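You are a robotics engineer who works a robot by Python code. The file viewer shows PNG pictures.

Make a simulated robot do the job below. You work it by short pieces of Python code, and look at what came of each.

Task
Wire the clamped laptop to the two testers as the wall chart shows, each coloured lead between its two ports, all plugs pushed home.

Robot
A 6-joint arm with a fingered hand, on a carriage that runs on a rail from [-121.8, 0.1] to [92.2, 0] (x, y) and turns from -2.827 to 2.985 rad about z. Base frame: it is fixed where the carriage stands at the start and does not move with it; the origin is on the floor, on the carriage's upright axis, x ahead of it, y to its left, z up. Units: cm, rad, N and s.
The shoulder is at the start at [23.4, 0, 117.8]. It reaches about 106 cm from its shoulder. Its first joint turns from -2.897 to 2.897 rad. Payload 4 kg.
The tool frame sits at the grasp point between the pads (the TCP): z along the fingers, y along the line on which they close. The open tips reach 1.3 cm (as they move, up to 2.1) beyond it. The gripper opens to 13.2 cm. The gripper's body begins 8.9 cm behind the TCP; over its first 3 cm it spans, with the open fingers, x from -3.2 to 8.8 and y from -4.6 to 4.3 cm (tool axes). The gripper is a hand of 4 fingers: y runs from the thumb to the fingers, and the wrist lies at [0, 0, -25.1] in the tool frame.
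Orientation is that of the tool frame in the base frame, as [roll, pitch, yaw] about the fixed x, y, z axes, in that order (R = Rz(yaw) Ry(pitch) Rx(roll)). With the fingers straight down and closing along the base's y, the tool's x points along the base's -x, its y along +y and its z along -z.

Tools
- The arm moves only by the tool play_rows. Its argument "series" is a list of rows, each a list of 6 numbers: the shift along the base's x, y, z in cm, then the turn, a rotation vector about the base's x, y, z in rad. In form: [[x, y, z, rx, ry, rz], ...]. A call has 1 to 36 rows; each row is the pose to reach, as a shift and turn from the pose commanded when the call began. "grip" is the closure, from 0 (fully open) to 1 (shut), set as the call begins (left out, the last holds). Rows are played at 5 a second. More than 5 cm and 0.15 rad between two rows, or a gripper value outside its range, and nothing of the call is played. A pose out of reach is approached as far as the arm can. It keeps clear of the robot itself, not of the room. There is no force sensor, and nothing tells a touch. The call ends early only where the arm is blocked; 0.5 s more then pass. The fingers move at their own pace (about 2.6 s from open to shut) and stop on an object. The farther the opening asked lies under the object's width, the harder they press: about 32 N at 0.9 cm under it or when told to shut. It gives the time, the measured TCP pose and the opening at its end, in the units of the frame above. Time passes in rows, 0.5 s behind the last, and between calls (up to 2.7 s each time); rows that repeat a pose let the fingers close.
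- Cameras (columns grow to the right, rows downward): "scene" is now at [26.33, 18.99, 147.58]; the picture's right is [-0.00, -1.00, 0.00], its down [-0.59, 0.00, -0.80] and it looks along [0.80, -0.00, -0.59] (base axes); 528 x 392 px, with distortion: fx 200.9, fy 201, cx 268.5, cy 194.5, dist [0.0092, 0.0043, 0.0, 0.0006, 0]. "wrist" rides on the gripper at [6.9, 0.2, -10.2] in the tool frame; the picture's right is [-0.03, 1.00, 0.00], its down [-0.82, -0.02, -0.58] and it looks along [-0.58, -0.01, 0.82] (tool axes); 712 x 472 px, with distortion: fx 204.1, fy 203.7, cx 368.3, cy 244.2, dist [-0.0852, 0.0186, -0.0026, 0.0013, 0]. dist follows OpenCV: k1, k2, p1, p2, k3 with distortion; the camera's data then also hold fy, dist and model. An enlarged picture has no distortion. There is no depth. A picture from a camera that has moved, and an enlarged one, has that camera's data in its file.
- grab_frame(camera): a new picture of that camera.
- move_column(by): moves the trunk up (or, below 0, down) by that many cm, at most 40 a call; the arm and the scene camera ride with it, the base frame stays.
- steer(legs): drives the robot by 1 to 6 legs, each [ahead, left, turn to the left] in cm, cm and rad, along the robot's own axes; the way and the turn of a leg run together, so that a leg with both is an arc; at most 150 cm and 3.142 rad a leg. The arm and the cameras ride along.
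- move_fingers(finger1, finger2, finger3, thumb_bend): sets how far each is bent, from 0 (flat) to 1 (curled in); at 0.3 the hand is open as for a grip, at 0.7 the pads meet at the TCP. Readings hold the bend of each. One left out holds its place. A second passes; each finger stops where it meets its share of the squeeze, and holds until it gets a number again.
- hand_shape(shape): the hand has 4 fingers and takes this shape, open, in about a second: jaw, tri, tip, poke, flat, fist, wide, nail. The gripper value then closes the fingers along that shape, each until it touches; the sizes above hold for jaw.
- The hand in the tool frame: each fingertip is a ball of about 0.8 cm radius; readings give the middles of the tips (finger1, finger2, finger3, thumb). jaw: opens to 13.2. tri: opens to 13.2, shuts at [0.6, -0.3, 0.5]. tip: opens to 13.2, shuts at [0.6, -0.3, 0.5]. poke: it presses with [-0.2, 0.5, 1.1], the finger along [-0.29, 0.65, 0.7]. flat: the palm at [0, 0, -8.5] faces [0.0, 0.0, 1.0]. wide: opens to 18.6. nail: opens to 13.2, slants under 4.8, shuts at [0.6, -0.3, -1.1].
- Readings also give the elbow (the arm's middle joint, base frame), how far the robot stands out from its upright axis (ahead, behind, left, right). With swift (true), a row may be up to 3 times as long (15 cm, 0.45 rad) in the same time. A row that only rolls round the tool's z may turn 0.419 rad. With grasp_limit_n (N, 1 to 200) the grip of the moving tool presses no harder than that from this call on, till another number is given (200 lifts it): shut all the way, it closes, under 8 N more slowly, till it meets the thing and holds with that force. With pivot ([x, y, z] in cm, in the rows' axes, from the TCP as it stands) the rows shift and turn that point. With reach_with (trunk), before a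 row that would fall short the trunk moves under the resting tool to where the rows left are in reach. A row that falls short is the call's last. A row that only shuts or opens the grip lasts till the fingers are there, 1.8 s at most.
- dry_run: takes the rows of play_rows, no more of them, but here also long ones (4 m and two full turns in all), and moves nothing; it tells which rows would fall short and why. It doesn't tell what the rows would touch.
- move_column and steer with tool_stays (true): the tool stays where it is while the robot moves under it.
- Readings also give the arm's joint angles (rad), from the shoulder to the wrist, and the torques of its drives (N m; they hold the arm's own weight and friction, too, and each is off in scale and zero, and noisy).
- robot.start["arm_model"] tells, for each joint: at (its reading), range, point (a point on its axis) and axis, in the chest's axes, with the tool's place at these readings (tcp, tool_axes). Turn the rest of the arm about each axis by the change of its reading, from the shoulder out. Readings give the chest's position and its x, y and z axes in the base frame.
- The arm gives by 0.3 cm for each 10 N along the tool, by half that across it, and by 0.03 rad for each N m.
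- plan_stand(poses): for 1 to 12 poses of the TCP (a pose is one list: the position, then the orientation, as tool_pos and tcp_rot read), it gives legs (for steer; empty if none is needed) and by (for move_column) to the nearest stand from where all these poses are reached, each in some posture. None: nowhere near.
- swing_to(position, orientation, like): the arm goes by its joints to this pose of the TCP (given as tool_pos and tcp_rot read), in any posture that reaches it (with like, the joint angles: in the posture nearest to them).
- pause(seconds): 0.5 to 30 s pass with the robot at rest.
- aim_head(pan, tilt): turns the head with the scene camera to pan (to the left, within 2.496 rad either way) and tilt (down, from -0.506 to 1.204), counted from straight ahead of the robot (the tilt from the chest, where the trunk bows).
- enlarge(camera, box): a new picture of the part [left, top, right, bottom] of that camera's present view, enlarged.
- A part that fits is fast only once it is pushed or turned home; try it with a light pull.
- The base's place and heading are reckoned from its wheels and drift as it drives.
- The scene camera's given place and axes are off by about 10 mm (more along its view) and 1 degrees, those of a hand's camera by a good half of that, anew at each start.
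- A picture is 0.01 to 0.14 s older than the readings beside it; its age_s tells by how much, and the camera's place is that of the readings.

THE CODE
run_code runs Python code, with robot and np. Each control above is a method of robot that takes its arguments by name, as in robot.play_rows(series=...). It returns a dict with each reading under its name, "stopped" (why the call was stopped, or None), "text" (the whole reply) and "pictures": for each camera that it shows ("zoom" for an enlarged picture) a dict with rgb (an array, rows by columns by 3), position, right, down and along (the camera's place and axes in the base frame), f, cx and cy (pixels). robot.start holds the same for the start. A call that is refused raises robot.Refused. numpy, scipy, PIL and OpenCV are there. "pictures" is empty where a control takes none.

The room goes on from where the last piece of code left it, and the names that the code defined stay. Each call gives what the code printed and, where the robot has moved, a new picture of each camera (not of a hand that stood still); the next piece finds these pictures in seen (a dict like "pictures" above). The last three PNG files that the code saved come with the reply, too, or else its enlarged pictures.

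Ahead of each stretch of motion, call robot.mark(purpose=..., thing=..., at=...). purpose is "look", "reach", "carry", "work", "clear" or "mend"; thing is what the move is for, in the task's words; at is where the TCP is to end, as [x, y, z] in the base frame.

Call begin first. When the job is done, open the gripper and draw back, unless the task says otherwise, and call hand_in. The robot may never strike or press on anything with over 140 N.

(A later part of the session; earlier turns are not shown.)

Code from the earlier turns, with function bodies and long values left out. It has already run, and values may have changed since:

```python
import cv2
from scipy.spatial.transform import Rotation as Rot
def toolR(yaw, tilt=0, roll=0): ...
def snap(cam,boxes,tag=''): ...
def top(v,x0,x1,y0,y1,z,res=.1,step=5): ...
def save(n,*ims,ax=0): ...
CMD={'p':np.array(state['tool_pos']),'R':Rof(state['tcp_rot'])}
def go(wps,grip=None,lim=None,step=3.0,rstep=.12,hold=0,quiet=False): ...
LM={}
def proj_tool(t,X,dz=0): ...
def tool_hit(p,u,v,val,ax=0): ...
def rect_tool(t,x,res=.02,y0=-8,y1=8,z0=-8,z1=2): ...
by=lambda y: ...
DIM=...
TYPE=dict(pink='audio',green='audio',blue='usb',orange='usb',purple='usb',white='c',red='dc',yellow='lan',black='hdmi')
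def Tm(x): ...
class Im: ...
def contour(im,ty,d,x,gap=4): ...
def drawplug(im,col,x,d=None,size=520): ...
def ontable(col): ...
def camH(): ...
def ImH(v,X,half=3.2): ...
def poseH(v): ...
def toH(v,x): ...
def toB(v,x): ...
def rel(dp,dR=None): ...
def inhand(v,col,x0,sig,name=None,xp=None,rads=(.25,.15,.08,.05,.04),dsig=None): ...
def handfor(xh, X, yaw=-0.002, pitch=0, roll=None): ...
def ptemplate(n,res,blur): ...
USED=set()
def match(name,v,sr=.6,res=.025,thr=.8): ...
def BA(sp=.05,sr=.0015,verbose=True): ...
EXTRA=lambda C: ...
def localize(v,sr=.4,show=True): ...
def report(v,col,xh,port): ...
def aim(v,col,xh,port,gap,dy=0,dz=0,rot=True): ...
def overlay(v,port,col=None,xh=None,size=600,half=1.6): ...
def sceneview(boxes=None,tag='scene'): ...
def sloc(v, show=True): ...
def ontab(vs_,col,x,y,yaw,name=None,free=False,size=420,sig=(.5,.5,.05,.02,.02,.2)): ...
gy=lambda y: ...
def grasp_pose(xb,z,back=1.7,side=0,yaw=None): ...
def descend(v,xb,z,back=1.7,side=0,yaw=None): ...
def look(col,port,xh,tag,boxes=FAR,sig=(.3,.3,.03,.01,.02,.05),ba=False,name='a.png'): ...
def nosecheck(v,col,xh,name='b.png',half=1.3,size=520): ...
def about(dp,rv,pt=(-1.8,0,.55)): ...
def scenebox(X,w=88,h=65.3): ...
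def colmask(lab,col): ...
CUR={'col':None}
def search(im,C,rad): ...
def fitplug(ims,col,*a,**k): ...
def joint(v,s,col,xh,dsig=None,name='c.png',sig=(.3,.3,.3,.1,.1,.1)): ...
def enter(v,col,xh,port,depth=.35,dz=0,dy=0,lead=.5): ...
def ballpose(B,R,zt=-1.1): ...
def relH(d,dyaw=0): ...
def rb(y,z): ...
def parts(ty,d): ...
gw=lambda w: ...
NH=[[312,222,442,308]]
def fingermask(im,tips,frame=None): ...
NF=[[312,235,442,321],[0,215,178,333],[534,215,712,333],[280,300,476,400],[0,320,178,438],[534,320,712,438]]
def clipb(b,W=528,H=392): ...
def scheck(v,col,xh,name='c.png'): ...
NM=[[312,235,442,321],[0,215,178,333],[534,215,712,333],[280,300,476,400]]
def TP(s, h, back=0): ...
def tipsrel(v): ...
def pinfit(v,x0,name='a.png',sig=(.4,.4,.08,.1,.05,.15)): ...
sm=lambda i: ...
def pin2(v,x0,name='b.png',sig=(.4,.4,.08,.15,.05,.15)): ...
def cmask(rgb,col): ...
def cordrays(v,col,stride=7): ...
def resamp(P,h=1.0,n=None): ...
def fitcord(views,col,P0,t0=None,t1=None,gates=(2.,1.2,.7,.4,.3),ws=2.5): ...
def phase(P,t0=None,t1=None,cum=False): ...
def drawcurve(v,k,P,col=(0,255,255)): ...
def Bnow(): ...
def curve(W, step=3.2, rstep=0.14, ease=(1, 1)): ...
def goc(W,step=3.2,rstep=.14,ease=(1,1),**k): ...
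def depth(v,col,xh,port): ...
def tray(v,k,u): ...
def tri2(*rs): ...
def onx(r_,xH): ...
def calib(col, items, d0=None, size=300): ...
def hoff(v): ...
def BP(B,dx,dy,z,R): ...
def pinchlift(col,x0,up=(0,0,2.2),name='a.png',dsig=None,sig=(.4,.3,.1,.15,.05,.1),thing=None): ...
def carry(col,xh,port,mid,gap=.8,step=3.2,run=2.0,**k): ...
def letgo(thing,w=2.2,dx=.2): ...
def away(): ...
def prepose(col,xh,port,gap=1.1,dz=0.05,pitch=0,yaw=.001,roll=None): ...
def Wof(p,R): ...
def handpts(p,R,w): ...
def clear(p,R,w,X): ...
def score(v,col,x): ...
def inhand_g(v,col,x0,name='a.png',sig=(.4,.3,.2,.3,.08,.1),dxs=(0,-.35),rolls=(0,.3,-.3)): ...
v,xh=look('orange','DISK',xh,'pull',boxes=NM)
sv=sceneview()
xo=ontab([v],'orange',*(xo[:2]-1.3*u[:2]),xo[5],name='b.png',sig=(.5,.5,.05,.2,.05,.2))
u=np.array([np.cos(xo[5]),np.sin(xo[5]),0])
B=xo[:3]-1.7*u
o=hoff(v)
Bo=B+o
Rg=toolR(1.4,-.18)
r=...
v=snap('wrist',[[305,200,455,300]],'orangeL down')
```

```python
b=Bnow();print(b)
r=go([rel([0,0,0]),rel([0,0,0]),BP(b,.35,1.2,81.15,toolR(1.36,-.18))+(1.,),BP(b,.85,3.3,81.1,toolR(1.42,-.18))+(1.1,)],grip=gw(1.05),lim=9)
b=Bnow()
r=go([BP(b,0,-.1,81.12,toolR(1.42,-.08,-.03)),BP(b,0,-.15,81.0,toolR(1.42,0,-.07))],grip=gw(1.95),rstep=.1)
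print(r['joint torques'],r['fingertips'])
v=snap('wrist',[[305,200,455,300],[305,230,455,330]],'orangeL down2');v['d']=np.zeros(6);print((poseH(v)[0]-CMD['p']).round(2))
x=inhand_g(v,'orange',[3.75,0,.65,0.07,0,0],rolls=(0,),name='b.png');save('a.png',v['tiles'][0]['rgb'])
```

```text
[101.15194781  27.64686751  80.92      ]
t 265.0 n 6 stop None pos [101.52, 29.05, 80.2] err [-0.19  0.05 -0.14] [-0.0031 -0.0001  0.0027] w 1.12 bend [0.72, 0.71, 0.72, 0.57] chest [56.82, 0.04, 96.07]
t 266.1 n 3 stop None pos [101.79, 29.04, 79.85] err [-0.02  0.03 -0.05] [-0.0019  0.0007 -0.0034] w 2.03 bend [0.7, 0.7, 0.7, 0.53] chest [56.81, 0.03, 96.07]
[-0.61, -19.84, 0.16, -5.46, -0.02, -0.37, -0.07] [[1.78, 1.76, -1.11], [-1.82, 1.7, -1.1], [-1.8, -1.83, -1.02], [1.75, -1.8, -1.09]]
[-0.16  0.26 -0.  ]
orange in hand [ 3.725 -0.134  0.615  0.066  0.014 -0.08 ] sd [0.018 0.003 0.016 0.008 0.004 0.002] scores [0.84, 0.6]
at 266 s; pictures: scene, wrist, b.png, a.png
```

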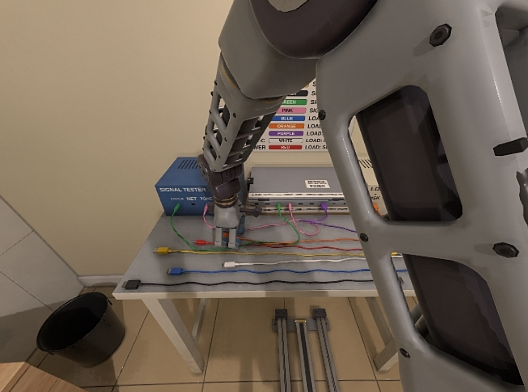

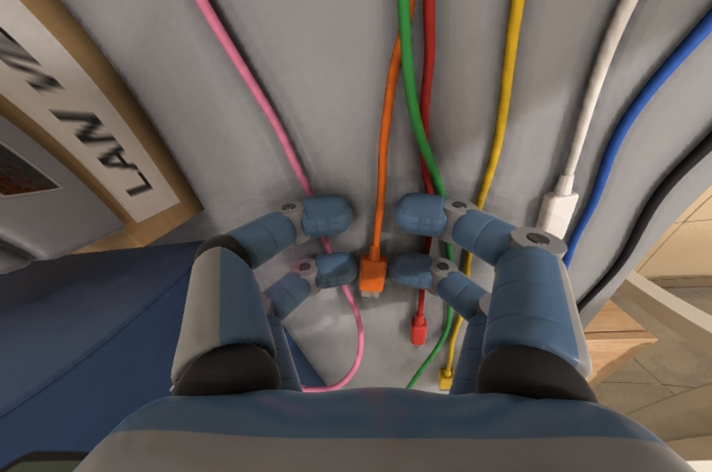

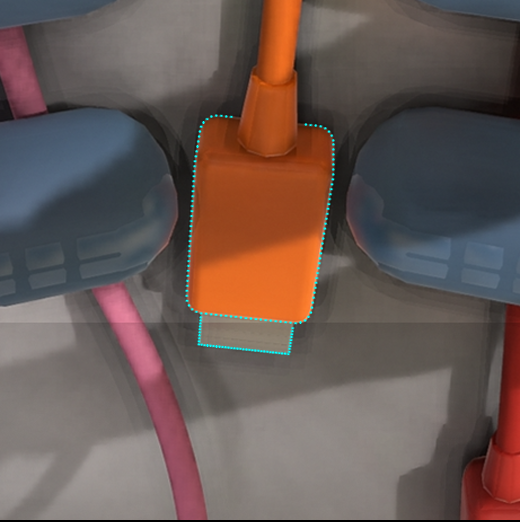

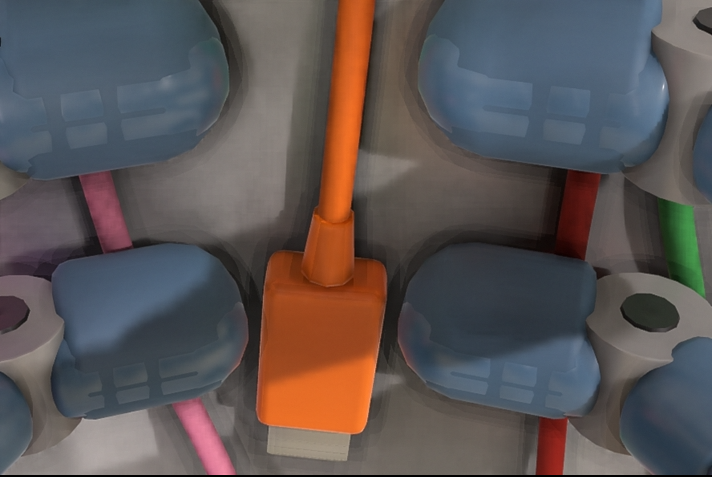

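```python
b=Bnow()
r=go([BP(b,0,-.05,80.93,toolR(1.36,0,-.07))],grip=1.0,lim=9,hold=3);print(r['fingertips'],r['joint torques'])
v=snap('wrist',NH,'orangeL grip');xh=inhand_g(v,'orange',[3.8,0,.72,0.05,0,0],rolls=(0,),dxs=(0,))
```

```text
t 267.5 n 4 stop None pos [101.62, 28.9, 79.9] err [-0.08 -0.07  0.07] [-0.0046  0.0024 -0.0004] w 0.23 bend [0.74, 0.71, 0.71, 0.63] chest [56.69, 0.03, 96.06]
[[1.78, 0.83, -0.92], [-1.89, 1.5, -1.11], [-1.73, -1.51, -1.0], [1.79, -0.61, -1.0]] [0.3, -19.46, 0.08, -5.94, -0.48, -0.38, -0.08]
orange in hand [ 3.815 -0.011  0.613  0.081 -0.007 -0.024] sd [0.02  0.003 0.017 0.007 0.004 0.002] scores [0.85]
at 268 s; pictures: scene, wrist, a.png
```

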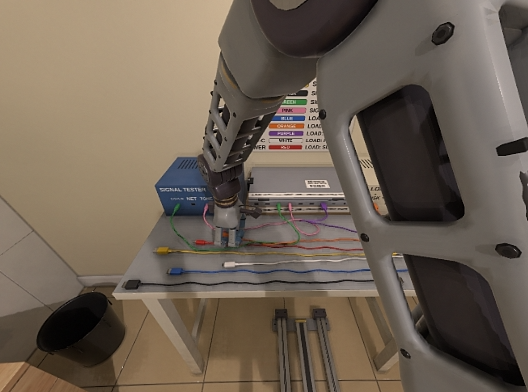

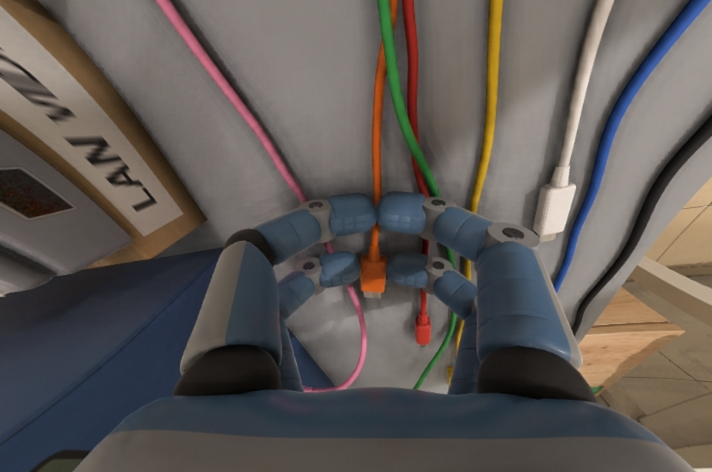

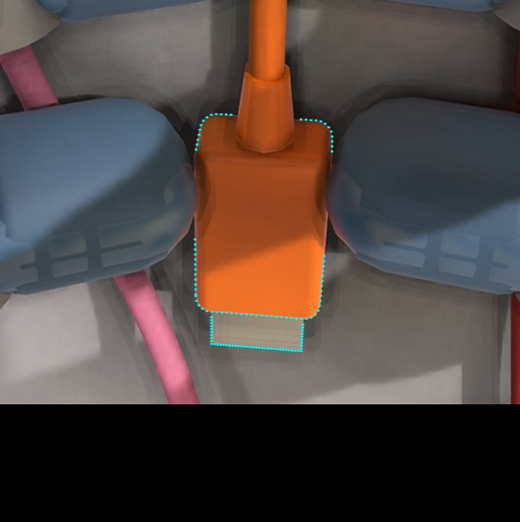

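```python
r=go([rel([0,0,.03])],grip=1.0,lim=20,hold=2);print(r['fingertips'],r['joint torques'])
v=snap('wrist',NH,'orangeL grip2');xh=inhand_g(v,'orange',xh,rolls=(0,),dxs=(0,))
```

```text
t 271.1 n 3 stop None pos [101.64, 28.89, 79.86] err [-0.06 -0.08 -0.  ] [-0.0046  0.0024 -0.0004] w 0.21 bend [0.75, 0.72, 0.73, 0.84] chest [56.7, 0.03, 96.05]
[[1.83, 0.82, -1.02], [-1.72, 1.43, -1.04], [-1.74, -1.33, -1.27], [1.8, -0.64, -1.05]] [0.16, -19.9, -0.01, -6.34, -0.39, -0.47, -0.17]
orange in hand [ 3.814  0.065  0.738  0.02  -0.008 -0.002] sd [0.02  0.003 0.018 0.007 0.004 0.003] scores [0.89]
at 271 s; pictures: scene, wrist, a.png
```

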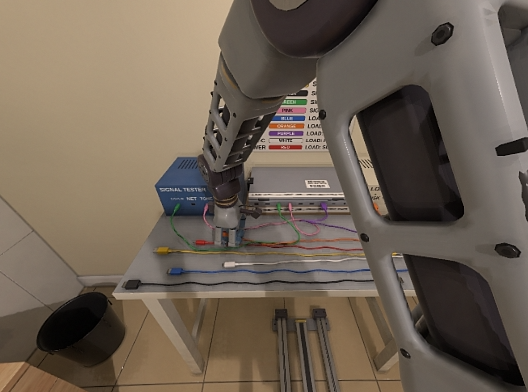

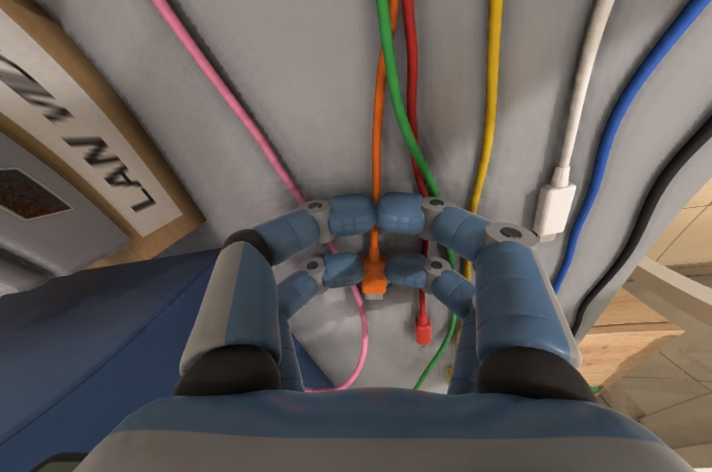

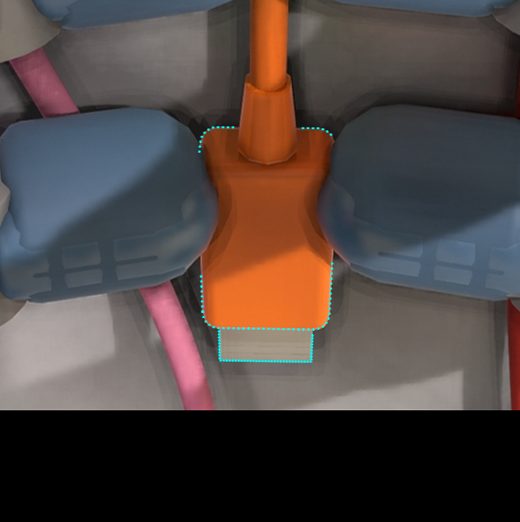

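```python
def aim(v,col,xh,port,gap,dy=0,dz=0,rot=True,pitch=0,roll=None):
    ty=TYPE[col];n=DIM[ty][4];p,R=poseH(v)
    if rot:
        ro=roll if roll is not None else (toB(v,xh)[3] if ty in('audio','dc') else 0)
        Rn=Rot.from_euler('xyz',[ro,pitch,.001]).as_matrix()@Tm(xh)[1].T
    else: Rn=R
    t,Q=Tm(xh);pn_=LM[port]['X']+[-gap,dy,dz]-Rn@(t+Q[:,0]*n)
    return CMD['p']+pn_-p,Rn@R.T@CMD['R']
robot.mark(purpose='carry',thing='orange lead, laptop plug',at=[105.7,4.3,85])
pp,Rp=prepose('orange',xh,'USBM',gap=.8,dz=.2,pitch=.1,roll=-.05);we=Wof(pp,Rp);print(np.round(we,3))
lift=[rel([0,0,.7])+(.8,),rel([0,-.1,1.6])+(1.,)];w1=Wof(*lift[-1][:2])
r=go(lift+curve([w1,[102,28.5,86.5,1.25,0,-.04],[102.5,20,90,.8,-.03],[103,10,90.2,.25,-.08,-.04],[we[0]-2.4,we[1]+.3,we[2]+2.0,.03,*we[4:]],[we[0]-.7,we[1],we[2]+.45,*we[3:]],we],ease=(0,1)),rstep=.149)
print(r['joint torques'],r['fingertips'])
v,xh=look('orange','USBM',xh,'pre',boxes=NF)
```

```text
[107.669   4.301  86.088   0.009  -0.108  -0.069]
t 274.6 n 15 stop None pos [105.67, 4.2, 85.18] err [-0.09 -0.02 -0.01] [-0.0069  0.0042  0.0054] w 0.2 bend [0.75, 0.72, 0.73, 0.84] chest [56.71, 0.03, 96.05]
[-0.7, -20.01, 0.14, -6.22, -0.25, 0.0, -0.1] [[1.83, 0.82, -1.02], [-1.72, 1.43, -1.04], [-1.74, -1.33, -1.27], [1.8, -0.64, -1.05]]
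loc 23 d [-0.059  0.07  -0.079  0.     0.    -0.002] res [0.4 1.1] ['LAN', 'USBL', 'USBM', 'SUPPLY', 'FAST']
orange in hand [ 3.873  0.072  0.692  0.024 -0.015  0.001] sd [0.02  0.003 0.018 0.007 0.004 0.003] tip [4.773 0.073 0.706] 
tip-port [-0.767 -0.024  0.27 ] front-port [-1.663 -0.031  0.354] rpy [-0.05   0.093  0.008]
hand-cmd [-0.02 -0.05  0.12]
at 275 s; pictures: scene, wrist, a.png
```

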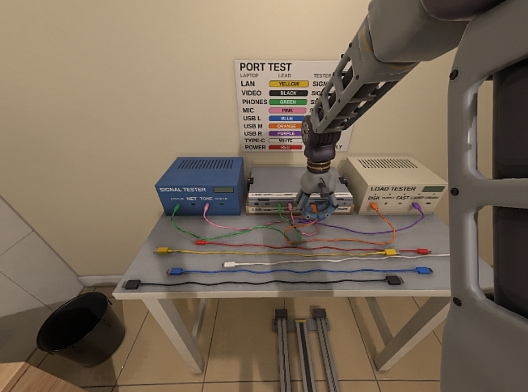

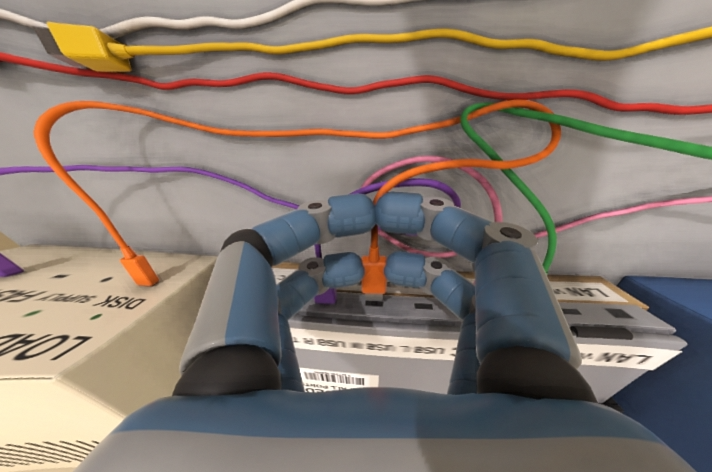

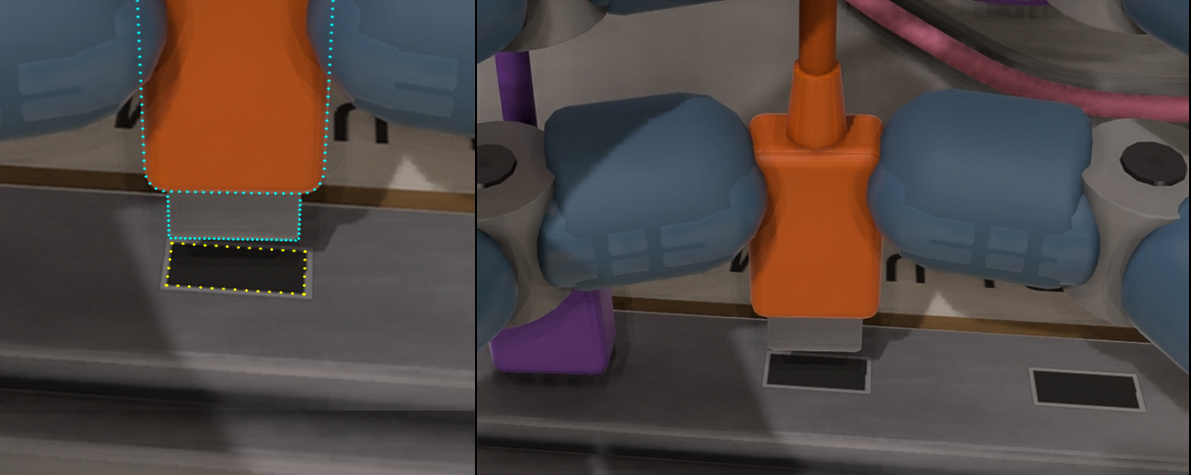

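```python
robot.mark(purpose='work',thing='orange lead into laptop USB M',at=(CMD['p']+[1.7,0,-.3]).tolist())
w=aim(v,'orange',xh,'USBM',.12,dz=-.02,pitch=.1,roll=-.05);print((w[0]-CMD['p']).round(2))
r=go([(CMD['p']+(w[0]-CMD['p'])*[.6,.6,.4],w[1],.45),w+(.4,)]);print(r['joint torques'],r['fingertips'])
v,xh=look('orange','USBM',xh,'near',boxes=NM)
```

```text
[ 0.64  0.06 -0.26]
t 275.5 n 2 stop None pos [106.43, 4.32, 84.89] err [ 0.02  0.04 -0.04] [-0.0026 -0.0044  0.002 ] w 0.2 bend [0.75, 0.72, 0.73, 0.84] chest [56.71, 0.03, 96.05]
[-0.54, -19.9, 0.08, -6.47, -0.29, -0.22, -0.08] [[1.83, 0.82, -1.02], [-1.72, 1.43, -1.04], [-1.74, -1.33, -1.27], [1.8, -0.64, -1.05]]
loc 19 d [-0.033  0.01   0.068 -0.    -0.001  0.   ] res [0.2 1.1] ['LAN', 'VIDEO', 'USBL', 'SUPPLY', 'FAST']
orange in hand [ 3.882  0.071  0.72   0.026 -0.032  0.001] sd [0.019 0.003 0.016 0.006 0.004 0.003] tip [4.782 0.073 0.749] 
tip-port [-0.031  0.033  0.034] front-port [-0.928  0.036  0.102] rpy [-0.044  0.076 -0.003]
hand-cmd [0.06 0.   0.1 ]
at 276 s; pictures: scene, wrist, a.png
```

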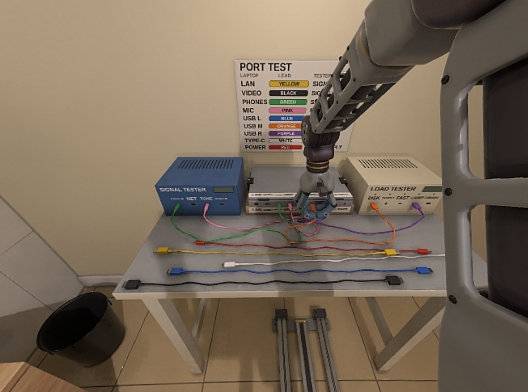

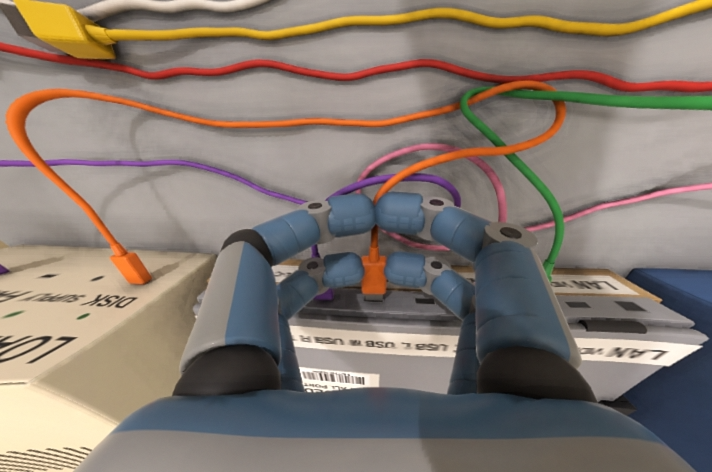

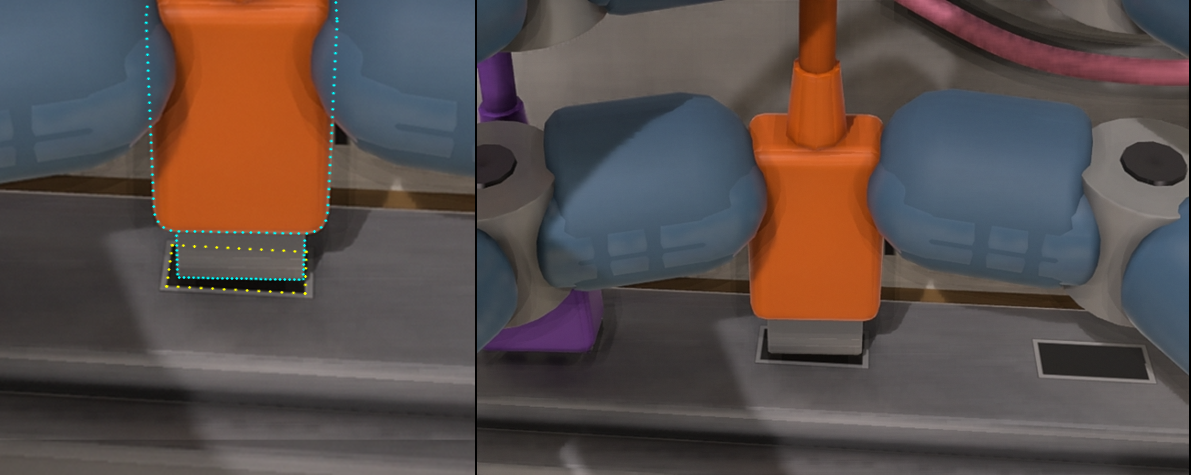

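```python
r=go([rel([.6,-.03,-.06])+(.3,)]);print(r['joint torques'],r['fingertips'])
CUR['nonose']=True
v,xh=look('orange','USBM',xh,'enter',boxes=NM);print('depth',depth(v,'orange',xh,'USBM'))
```

```text
t 276.3 n 3 stop None pos [106.65, 4.19, 84.92] err [-0.36 -0.06  0.05] [-0.0016 -0.0034  0.0009] w 0.2 bend [0.75, 0.72, 0.73, 0.84] chest [56.68, 0.03, 96.06]
[-0.04, -19.85, 0.03, -9.41, -0.44, -1.78, -0.09] [[1.83, 0.82, -1.02], [-1.72, 1.43, -1.04], [-1.74, -1.33, -1.27], [1.8, -0.64, -1.05]]
loc 18 d [-0.091 -0.077  0.006  0.001 -0.     0.   ] res [0.3 1.6] ['LAN', 'VIDEO', 'USBL', 'SUPPLY', 'FAST']
orange in hand [ 3.835  0.081  0.772  0.025 -0.05  -0.001] sd [0.025 0.005 0.018 0.007 0.01  0.005] tip [4.734 0.08  0.816] 
tip-port [ 0.218 -0.018  0.037] front-port [-0.681 -0.016  0.092] rpy [-0.046  0.06  -0.003]
hand-cmd [-0.26 -0.03  0.1 ]
depth -0.58
at 277 s; pictures: scene, wrist, a.png
```

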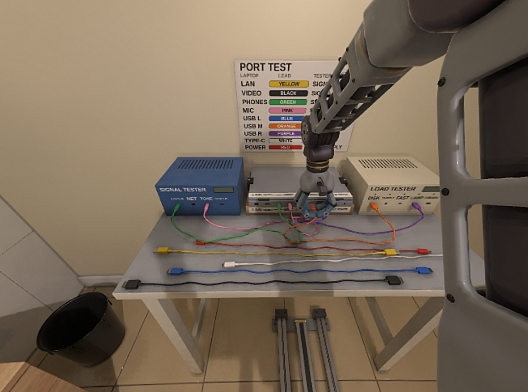

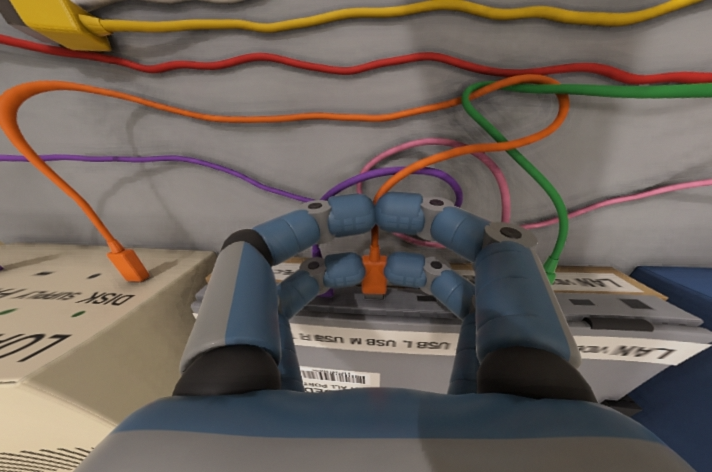

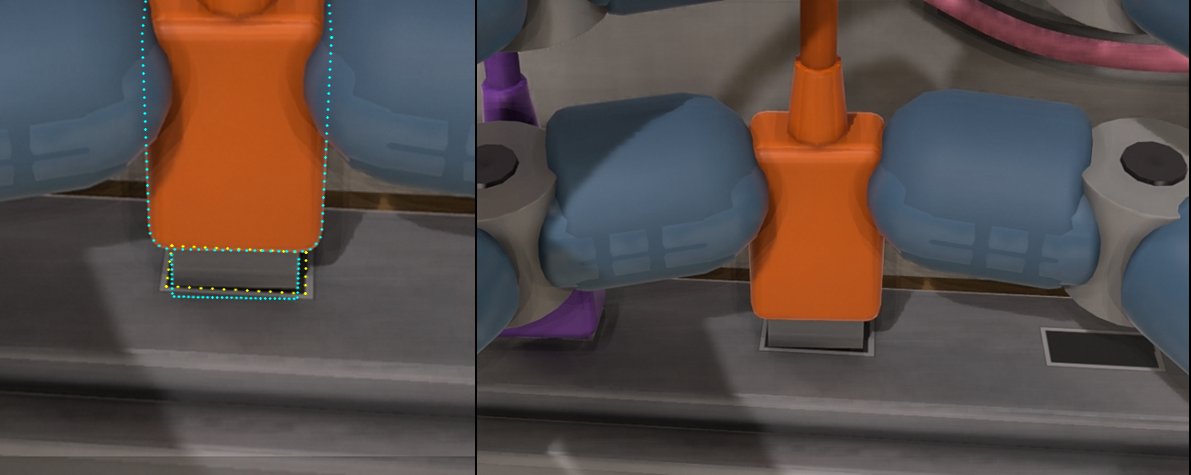

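```python
r=go([rel([0,0,0]),about([1.12,0,-.1],[0,-.02,0],(-1.8,0,-1.1))+(.3,)],grip=1.0,lim=32);print(r['joint torques'],r['fingertips'])
v,xh=look('orange','USBM',xh,'home',boxes=NM);print('depth',depth(v,'orange',xh,'USBM'))
s=snap('scene',[scenebox([109,3,86],66,49)],'scene');save('b.png',cv2.resize(s['tiles'][0]['rgb'],None,fx=1.6,fy=1.6,interpolation=cv2.INTER_CUBIC))
```

```text
t 278.3 n 5 stop None pos [107.46, 4.31, 84.84] err [-0.68  0.06  0.11] [-0.0026  0.0056 -0.003 ] w 0.08 bend [0.75, 0.72, 0.73, 0.84] chest [56.65, 0.03, 96.07]
[0.09, -20.72, 0.27, -13.33, -0.82, -4.66, -0.06] [[1.78, 0.77, -0.99], [-1.77, 1.27, -1.11], [-1.74, -1.33, -1.27], [1.86, -0.56, -1.12]]
loc 16 d [ 0.06   0.018 -0.05   0.     0.001 -0.001] res [0.3 1. ] ['LAN', 'VIDEO', 'SUPPLY', 'FAST']
orange in hand [ 3.756  0.059  0.836  0.028 -0.087 -0.003] sd [0.026 0.005 0.02  0.008 0.01  0.005] tip [4.653 0.056 0.915] 
tip-port [0.847 0.015 0.045] front-port [-0.053  0.021  0.054] rpy [-0.045  0.011 -0.006]
hand-cmd [-0.69  0.03  0.08]
depth 0.007
at 278 s; pictures: scene, wrist, a.png, b.png
```

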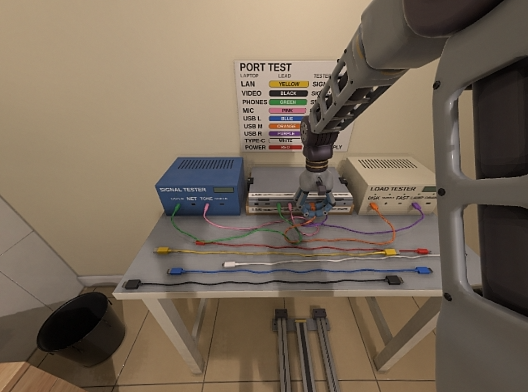

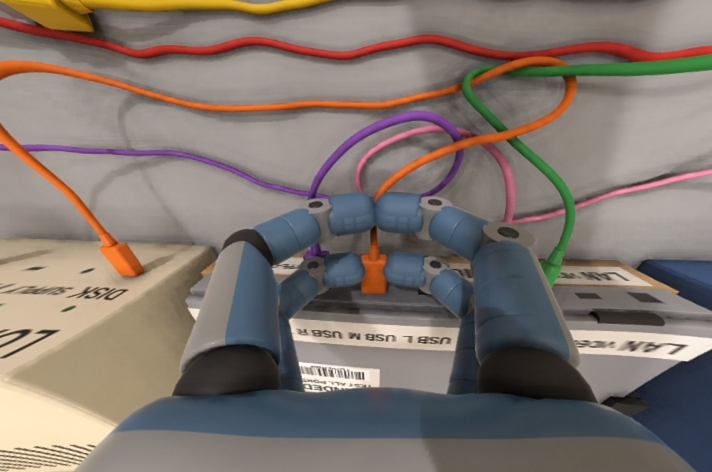

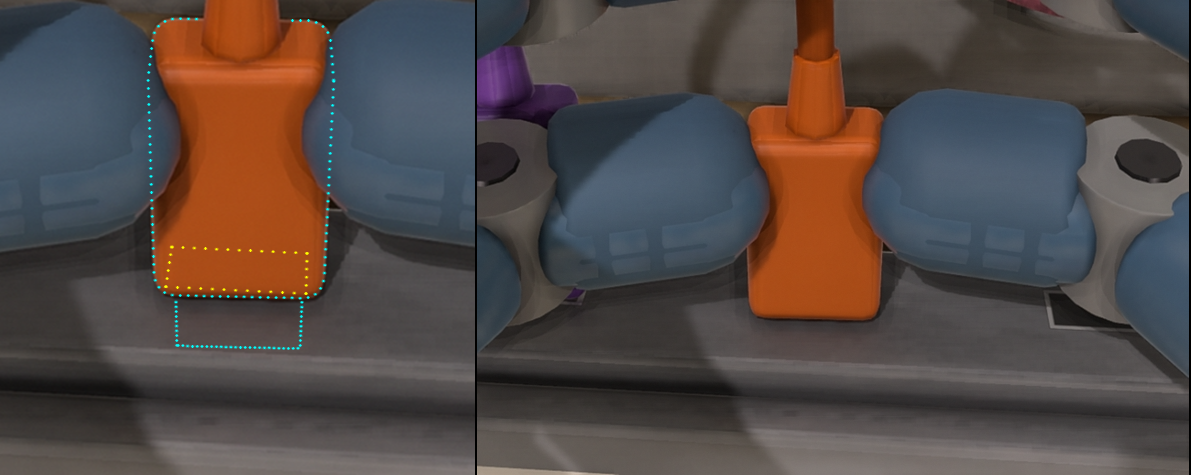

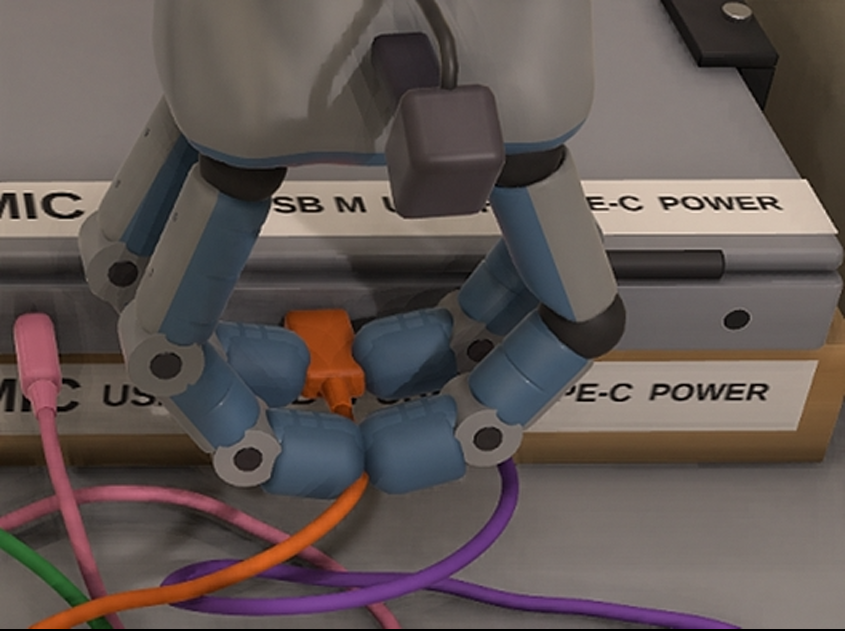

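```python
r=go([rel([-.95,0,.05])+(.5,)]);print(r['joint torques'])
v,xh=look('orange','USBM',xh,'pull',boxes=NM);print('depth',depth(v,'orange',xh,'USBM'))
sv=sceneview();sloc(sv,show=False);save('b.png',top(sv,84,113,-38,54,80.35,res=.075,step=5))
```

```text
t 279.1 n 2 stop None pos [107.23, 4.34, 84.71] err [ 0.04  0.09 -0.07] [-0.0027  0.0006 -0.003 ] w 0.09 bend [0.75, 0.73, 0.73, 0.84] chest [56.92, 0.04, 96.04]
[-0.93, -19.35, 0.11, -4.43, 0.25, 1.26, -0.15]
loc 16 d [ 0.018 -0.04   0.038 -0.001 -0.001 -0.001] res [0.3 1. ] ['LAN', 'VIDEO', 'SUPPLY', 'FAST']
orange in hand [ 3.841  0.025  0.821  0.03  -0.064 -0.005] sd [0.026 0.005 0.019 0.007 0.01  0.006] tip [4.739 0.02  0.878] 
tip-port [0.787 0.019 0.057] front-port [-0.112  0.028  0.084] rpy [-0.041  0.03  -0.01 ]
hand-cmd [0.12 0.08 0.06]
depth -0.02
at 279 s; pictures: scene, wrist, a.png, b.png
```

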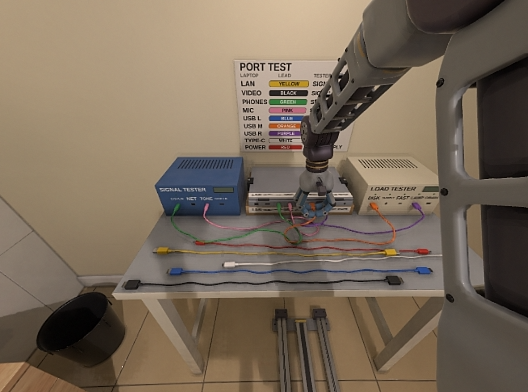

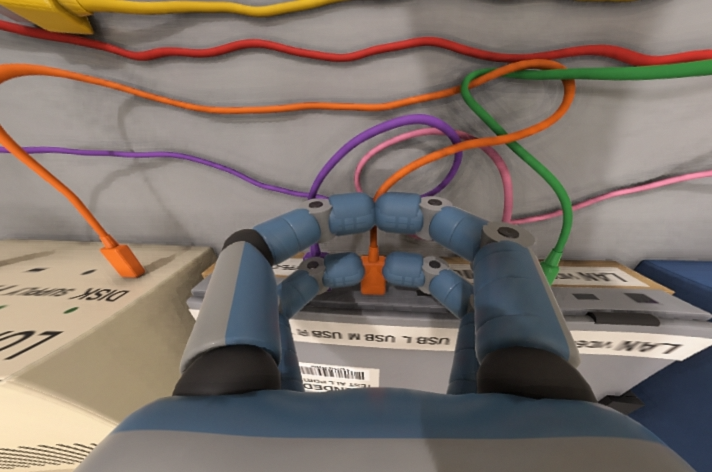

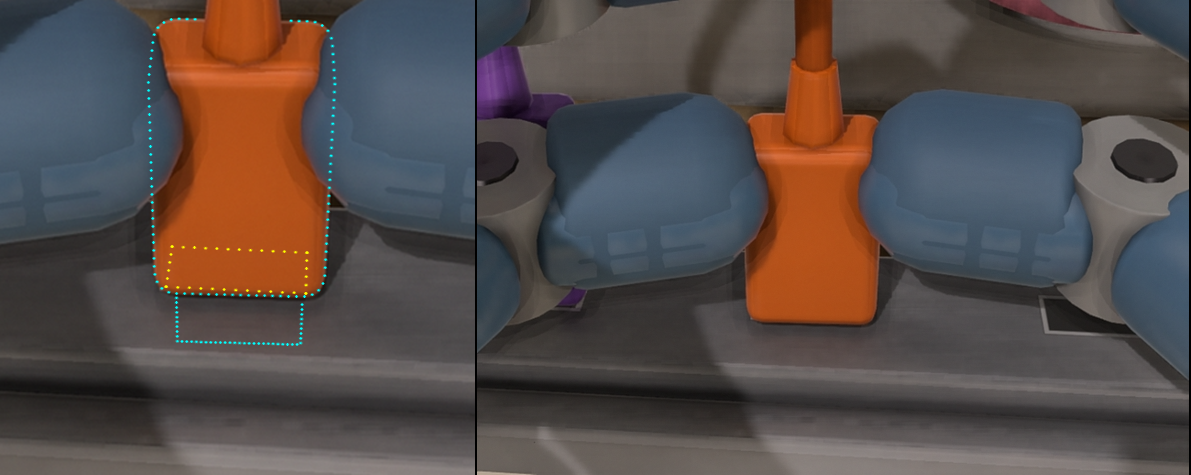

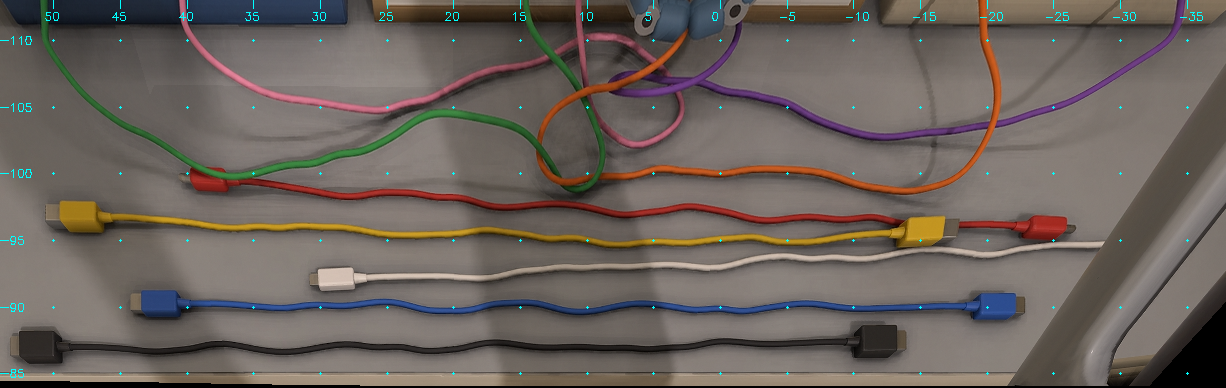

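```python
USED.add('USBM');CUR['nonose']=False
xr=ontab([sv],'red',95.75,-24,-1.61,name='b.png')
robot.mark(purpose='clear',thing='orange lead, laptop plug',at=(CMD['p']+[-.5,0,3]).tolist())
go([rel([.15,0,.08])],grip=gw(2.0),hold=2)
u=np.array([np.cos(xr[5]),np.sin(xr[5]),0]);B=xr[:3]-1.9*u
robot.mark(purpose='reach',thing='red lead, tester plug',at=[B[0]+1.4,B[1]+1.8,80])
r=goc(away()+[[103.5,-3,90.5,-.5],[97.5,-17,89.5,-1.35],[B[0],B[1]+.3,86.5,-1.58],[B[0],B[1],84,-1.6]],step=4.4,grip=gw(1.55))
v=snap('wrist',[[320,195,450,281],[290,130,468,248],[534,215,712,333],[430,100,608,218]],'redR pre');localize(v)
xr=ontab([v,sv],'red',*(xr[:2]-1.3*u[:2]),xr[5],name='b.png',free=True)
save('a.png',top(v,91,104,-29,-14,80.5,res=.025,step=1))
```

```text
red front [ 95.588 -25.204  80.712  -0.002   0.003  -1.63 ] sd [0.04 0.05 0.05 0.02 0.01 0.01] 
t 280.3 n 3 stop None pos [107.23, 4.41, 84.8] err [-0.11  0.16 -0.06] [-0.0036  0.0026 -0.0019] w 2.04 bend [0.69, 0.69, 0.7, 0.53] chest [56.88, 0.05, 96.05]
t 283.9 n 15 stop None pos [95.62, -21.48, 83.03] err [-0.13  0.03  0.13] [-0.     -0.0006  0.0014] w 1.41 bend [0.71, 0.71, 0.71, 0.55] chest [56.88, 0.05, 96.05]
loc 1 d [ 0.042 -0.041 -0.05   0.     0.001 -0.001] res [0.1 0.1] ['FAST']
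red front [ 95.647 -25.336  80.633  -0.009  -0.005  -1.635] sd [0.   0.01 0.01 0.01 0.01 0.  ] [2.641 1.196 1.095 0.302 0.909 0.54  0.53 ]
at 284 s; pictures: scene, wrist, b.png, a.png
```

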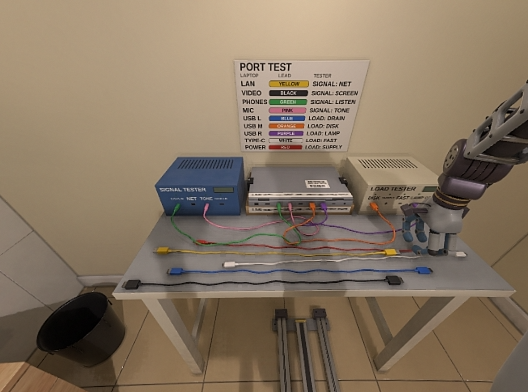

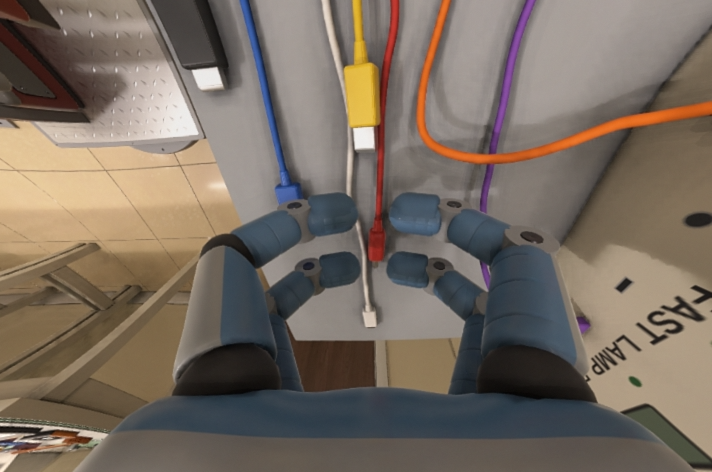

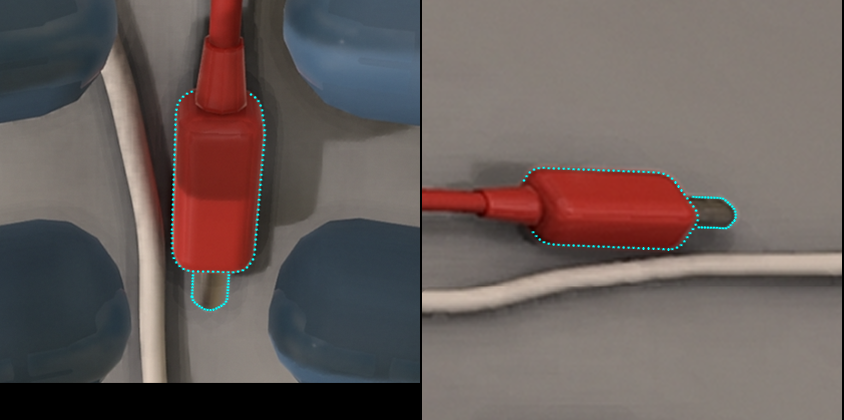

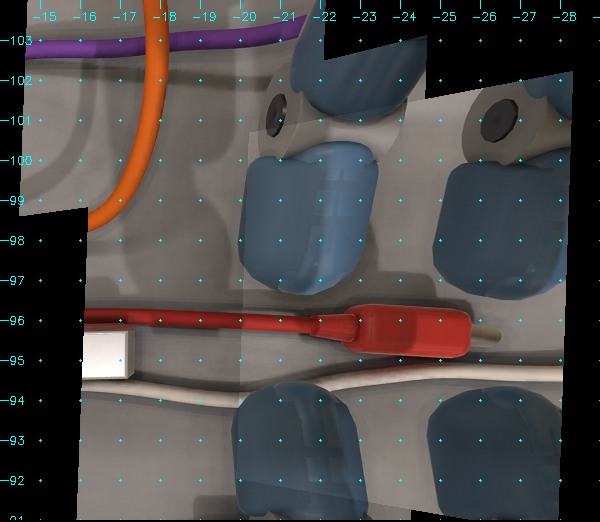

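```python
DIM['dc']=[2.63,1.195,1.095,.3,.91,.54,.54]
u=np.array([np.cos(xr[5]),np.sin(xr[5]),0]);B=xr[:3]-1.95*u;o=hoff(v);print(B,o);Bo=B+o;Rg=toolR(-1.6)
r=go([BP(Bo,0,0,82.3,Rg)+(.9,),BP(Bo,.15,0,81.42,Rg)+(.9,),BP(Bo,1.35,0,81.25,toolR(-1.54))+(.6,),BP(Bo,1.65,0,80.9,toolR(-1.52))+(.45,)],grip=gw(1.55),lim=16)
r=go([rel([-.1,0,0])],grip=1.0,lim=16,hold=3);print(r['fingertips'],r['joint torques'])
v=snap('wrist',NH,'redR grip');xh=inhand_g(v,'red',[3.75,0,.8,0,0,0],rolls=(0,))
```

```text
[ 95.77192448 -23.38975081  80.63289121] [0.27510311 0.04980773 0.        ]
t 285.5 n 6 stop None pos [97.64, -21.5, 79.92] err [0.03 0.04 0.12] [-0.      0.0006 -0.0026] w 1.42 bend [0.71, 0.71, 0.71, 0.55] chest [56.87, 0.05, 96.05]
t 287.1 n 4 stop None pos [97.54, -21.54, 79.87] err [0.03 0.   0.07] [ 0.001   0.0006 -0.0046] w 0.08 bend [0.75, 0.73, 0.73, 0.84] chest [56.88, 0.05, 96.05]
[[1.8, 0.67, -0.96], [-1.82, 1.15, -1.16], [-1.75, -1.16, -1.08], [1.85, -0.73, -1.03]] [-0.72, -17.79, 0.13, -5.33, -0.11, -0.1, -0.06]
red in hand [ 3.705  0.045  0.861 -0.009 -0.042  0.008] sd [0.038 0.005 0.033 0.019 0.008 0.004] scores [0.49, 0.46]
at 287 s; pictures: scene, wrist, a.png
```

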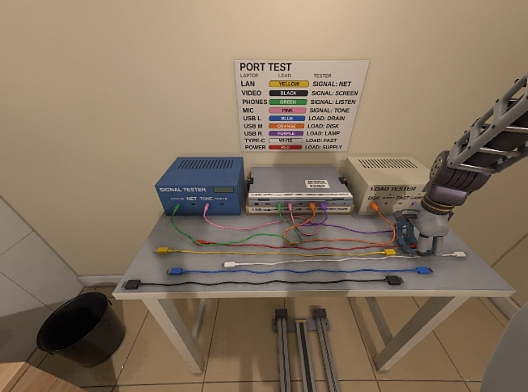

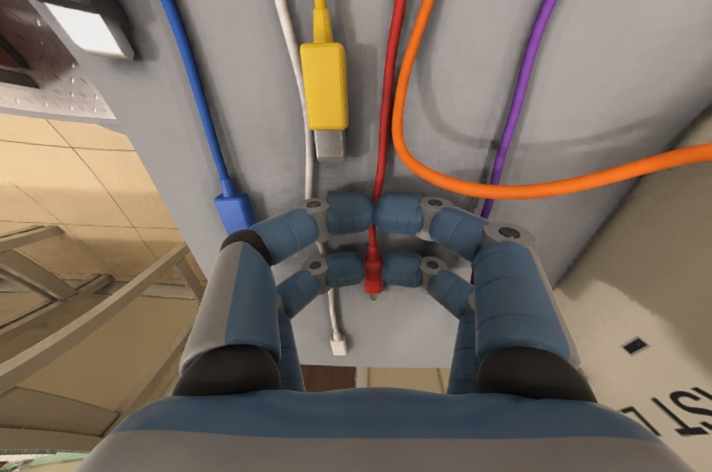

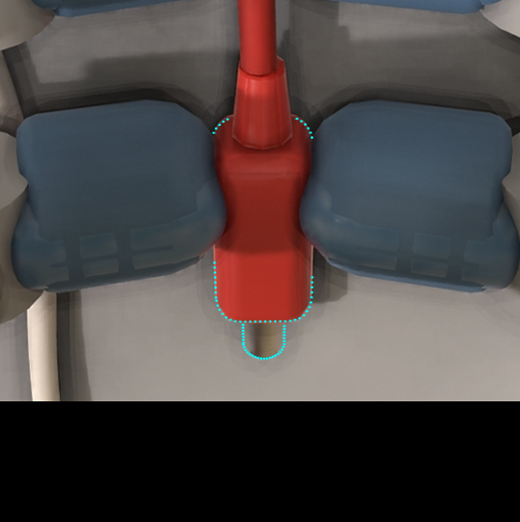

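```python
robot.mark(purpose='carry',thing='red lead, tester plug',at=[105.9,-19.9,84.5])
pp,Rp=prepose('red',xh,'SUPPLY',gap=.8,roll=.1);we=Wof(pp,Rp);print(np.round(we,3))
def liftw(d=(0,0,1.6)):
    L=[rel([0,0,.7])+(.8,),rel(d)+(1.,)];return L,Wof(*L[-1][:2])
lift,w1=liftw()
r=go(lift+curve([w1,[98,-26.5,86.5,-1.35],[100,-28,89,-.9],[103,-23,88.3,-.3,-.02,.05],[we[0]-2.2,we[1],we[2]+.3,we[3]-.03,*we[4:]],we],ease=(0,1)),rstep=.149)
v,xh=look('red','SUPPLY',xh,'pre',boxes=NF)
sv=sceneview();sloc(sv,show=False);save('b.png',top(sv,84,113,-38,54,80.35,res=.075,step=5))
```

```text
[107.72  -20.021  85.591  -0.007  -0.043   0.109]
t 290.5 n 15 stop None pos [105.78, -19.97, 84.38] err [-0.1  -0.07 -0.2 ] [-0.0012  0.0009 -0.0011] w 0.08 bend [0.75, 0.73, 0.73, 0.84] chest [56.88, 0.05, 96.05]
loc 23 d [-0.129 -0.044 -0.006 -0.     0.001 -0.   ] res [0.9 2.4] ['USBL', 'TYPEC', 'SUPPLY', 'FAST']
red in hand [ 3.706  0.047  0.857 -0.013 -0.04   0.002] sd [0.029 0.003 0.024 0.009 0.008 0.003] tip [4.615 0.048 0.893] 
tip-port [-0.898 -0.147  0.025] front-port [-1.808 -0.141  0.03 ] rpy [ 0.094  0.005 -0.007]
hand-cmd [-0.1  -0.13 -0.01]
at 291 s; pictures: scene, wrist, a.png, b.png
```

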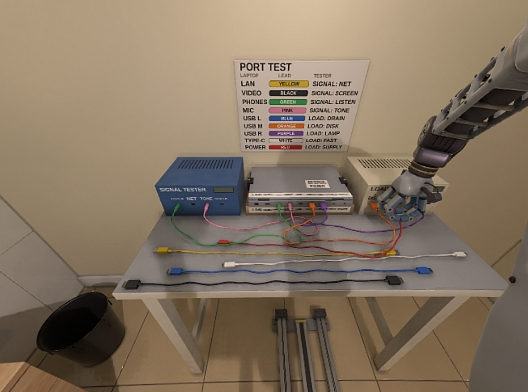

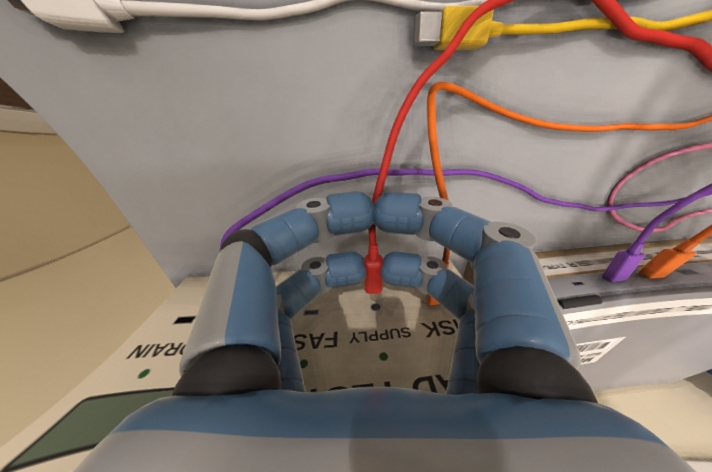

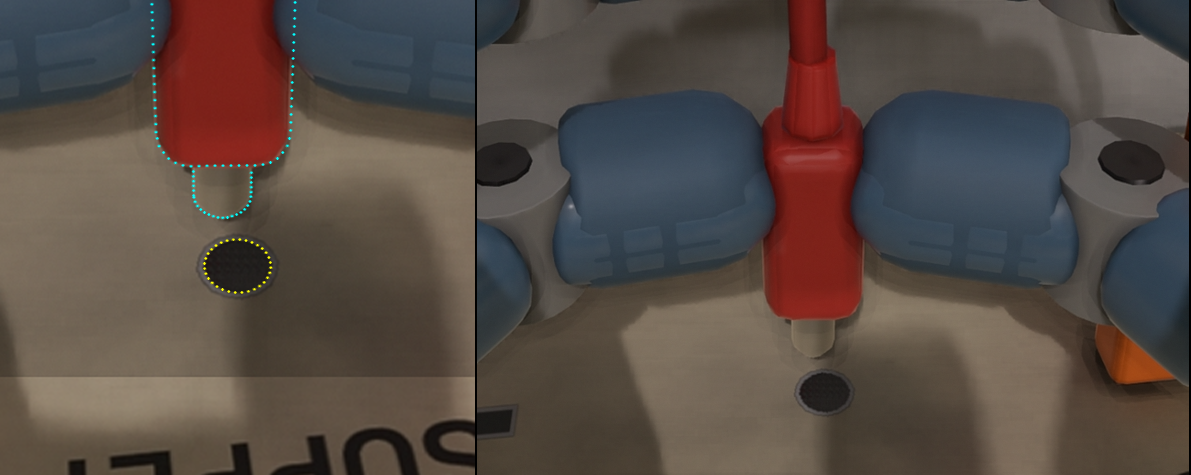

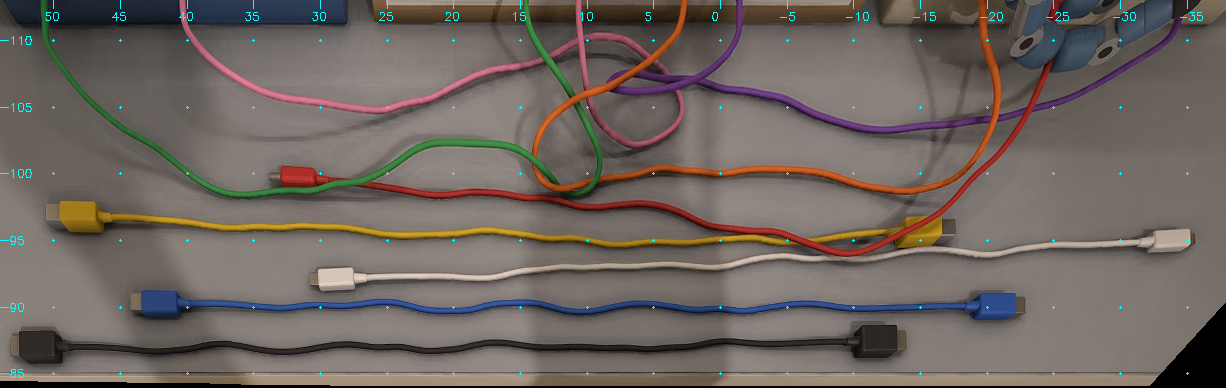

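```python
import inspect
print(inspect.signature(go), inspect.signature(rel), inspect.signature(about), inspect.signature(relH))
robot.mark(purpose='work',thing='red lead plug into SUPPLY',at=(CMD['p']+[2,0,0]).tolist())
w=aim(v,'red',xh,'SUPPLY',.13,dz=-.06); print(w[0]-CMD['p'])
go([w+(.45,)])
v,x=look('red','SUPPLY',xh,'mouth',boxes=NM)
```

```text
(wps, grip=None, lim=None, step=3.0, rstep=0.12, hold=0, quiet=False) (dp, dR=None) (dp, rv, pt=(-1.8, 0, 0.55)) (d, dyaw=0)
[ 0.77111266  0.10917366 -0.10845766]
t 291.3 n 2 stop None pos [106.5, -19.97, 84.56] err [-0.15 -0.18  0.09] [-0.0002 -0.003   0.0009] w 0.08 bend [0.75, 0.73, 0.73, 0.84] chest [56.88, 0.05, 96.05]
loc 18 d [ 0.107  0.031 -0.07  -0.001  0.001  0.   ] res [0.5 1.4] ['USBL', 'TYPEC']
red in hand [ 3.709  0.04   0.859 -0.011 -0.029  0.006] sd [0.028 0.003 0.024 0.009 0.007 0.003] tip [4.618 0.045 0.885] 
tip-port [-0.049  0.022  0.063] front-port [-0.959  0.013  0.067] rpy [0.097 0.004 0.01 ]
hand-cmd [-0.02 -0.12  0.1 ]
at 291 s; pictures: scene, wrist, a.png
```

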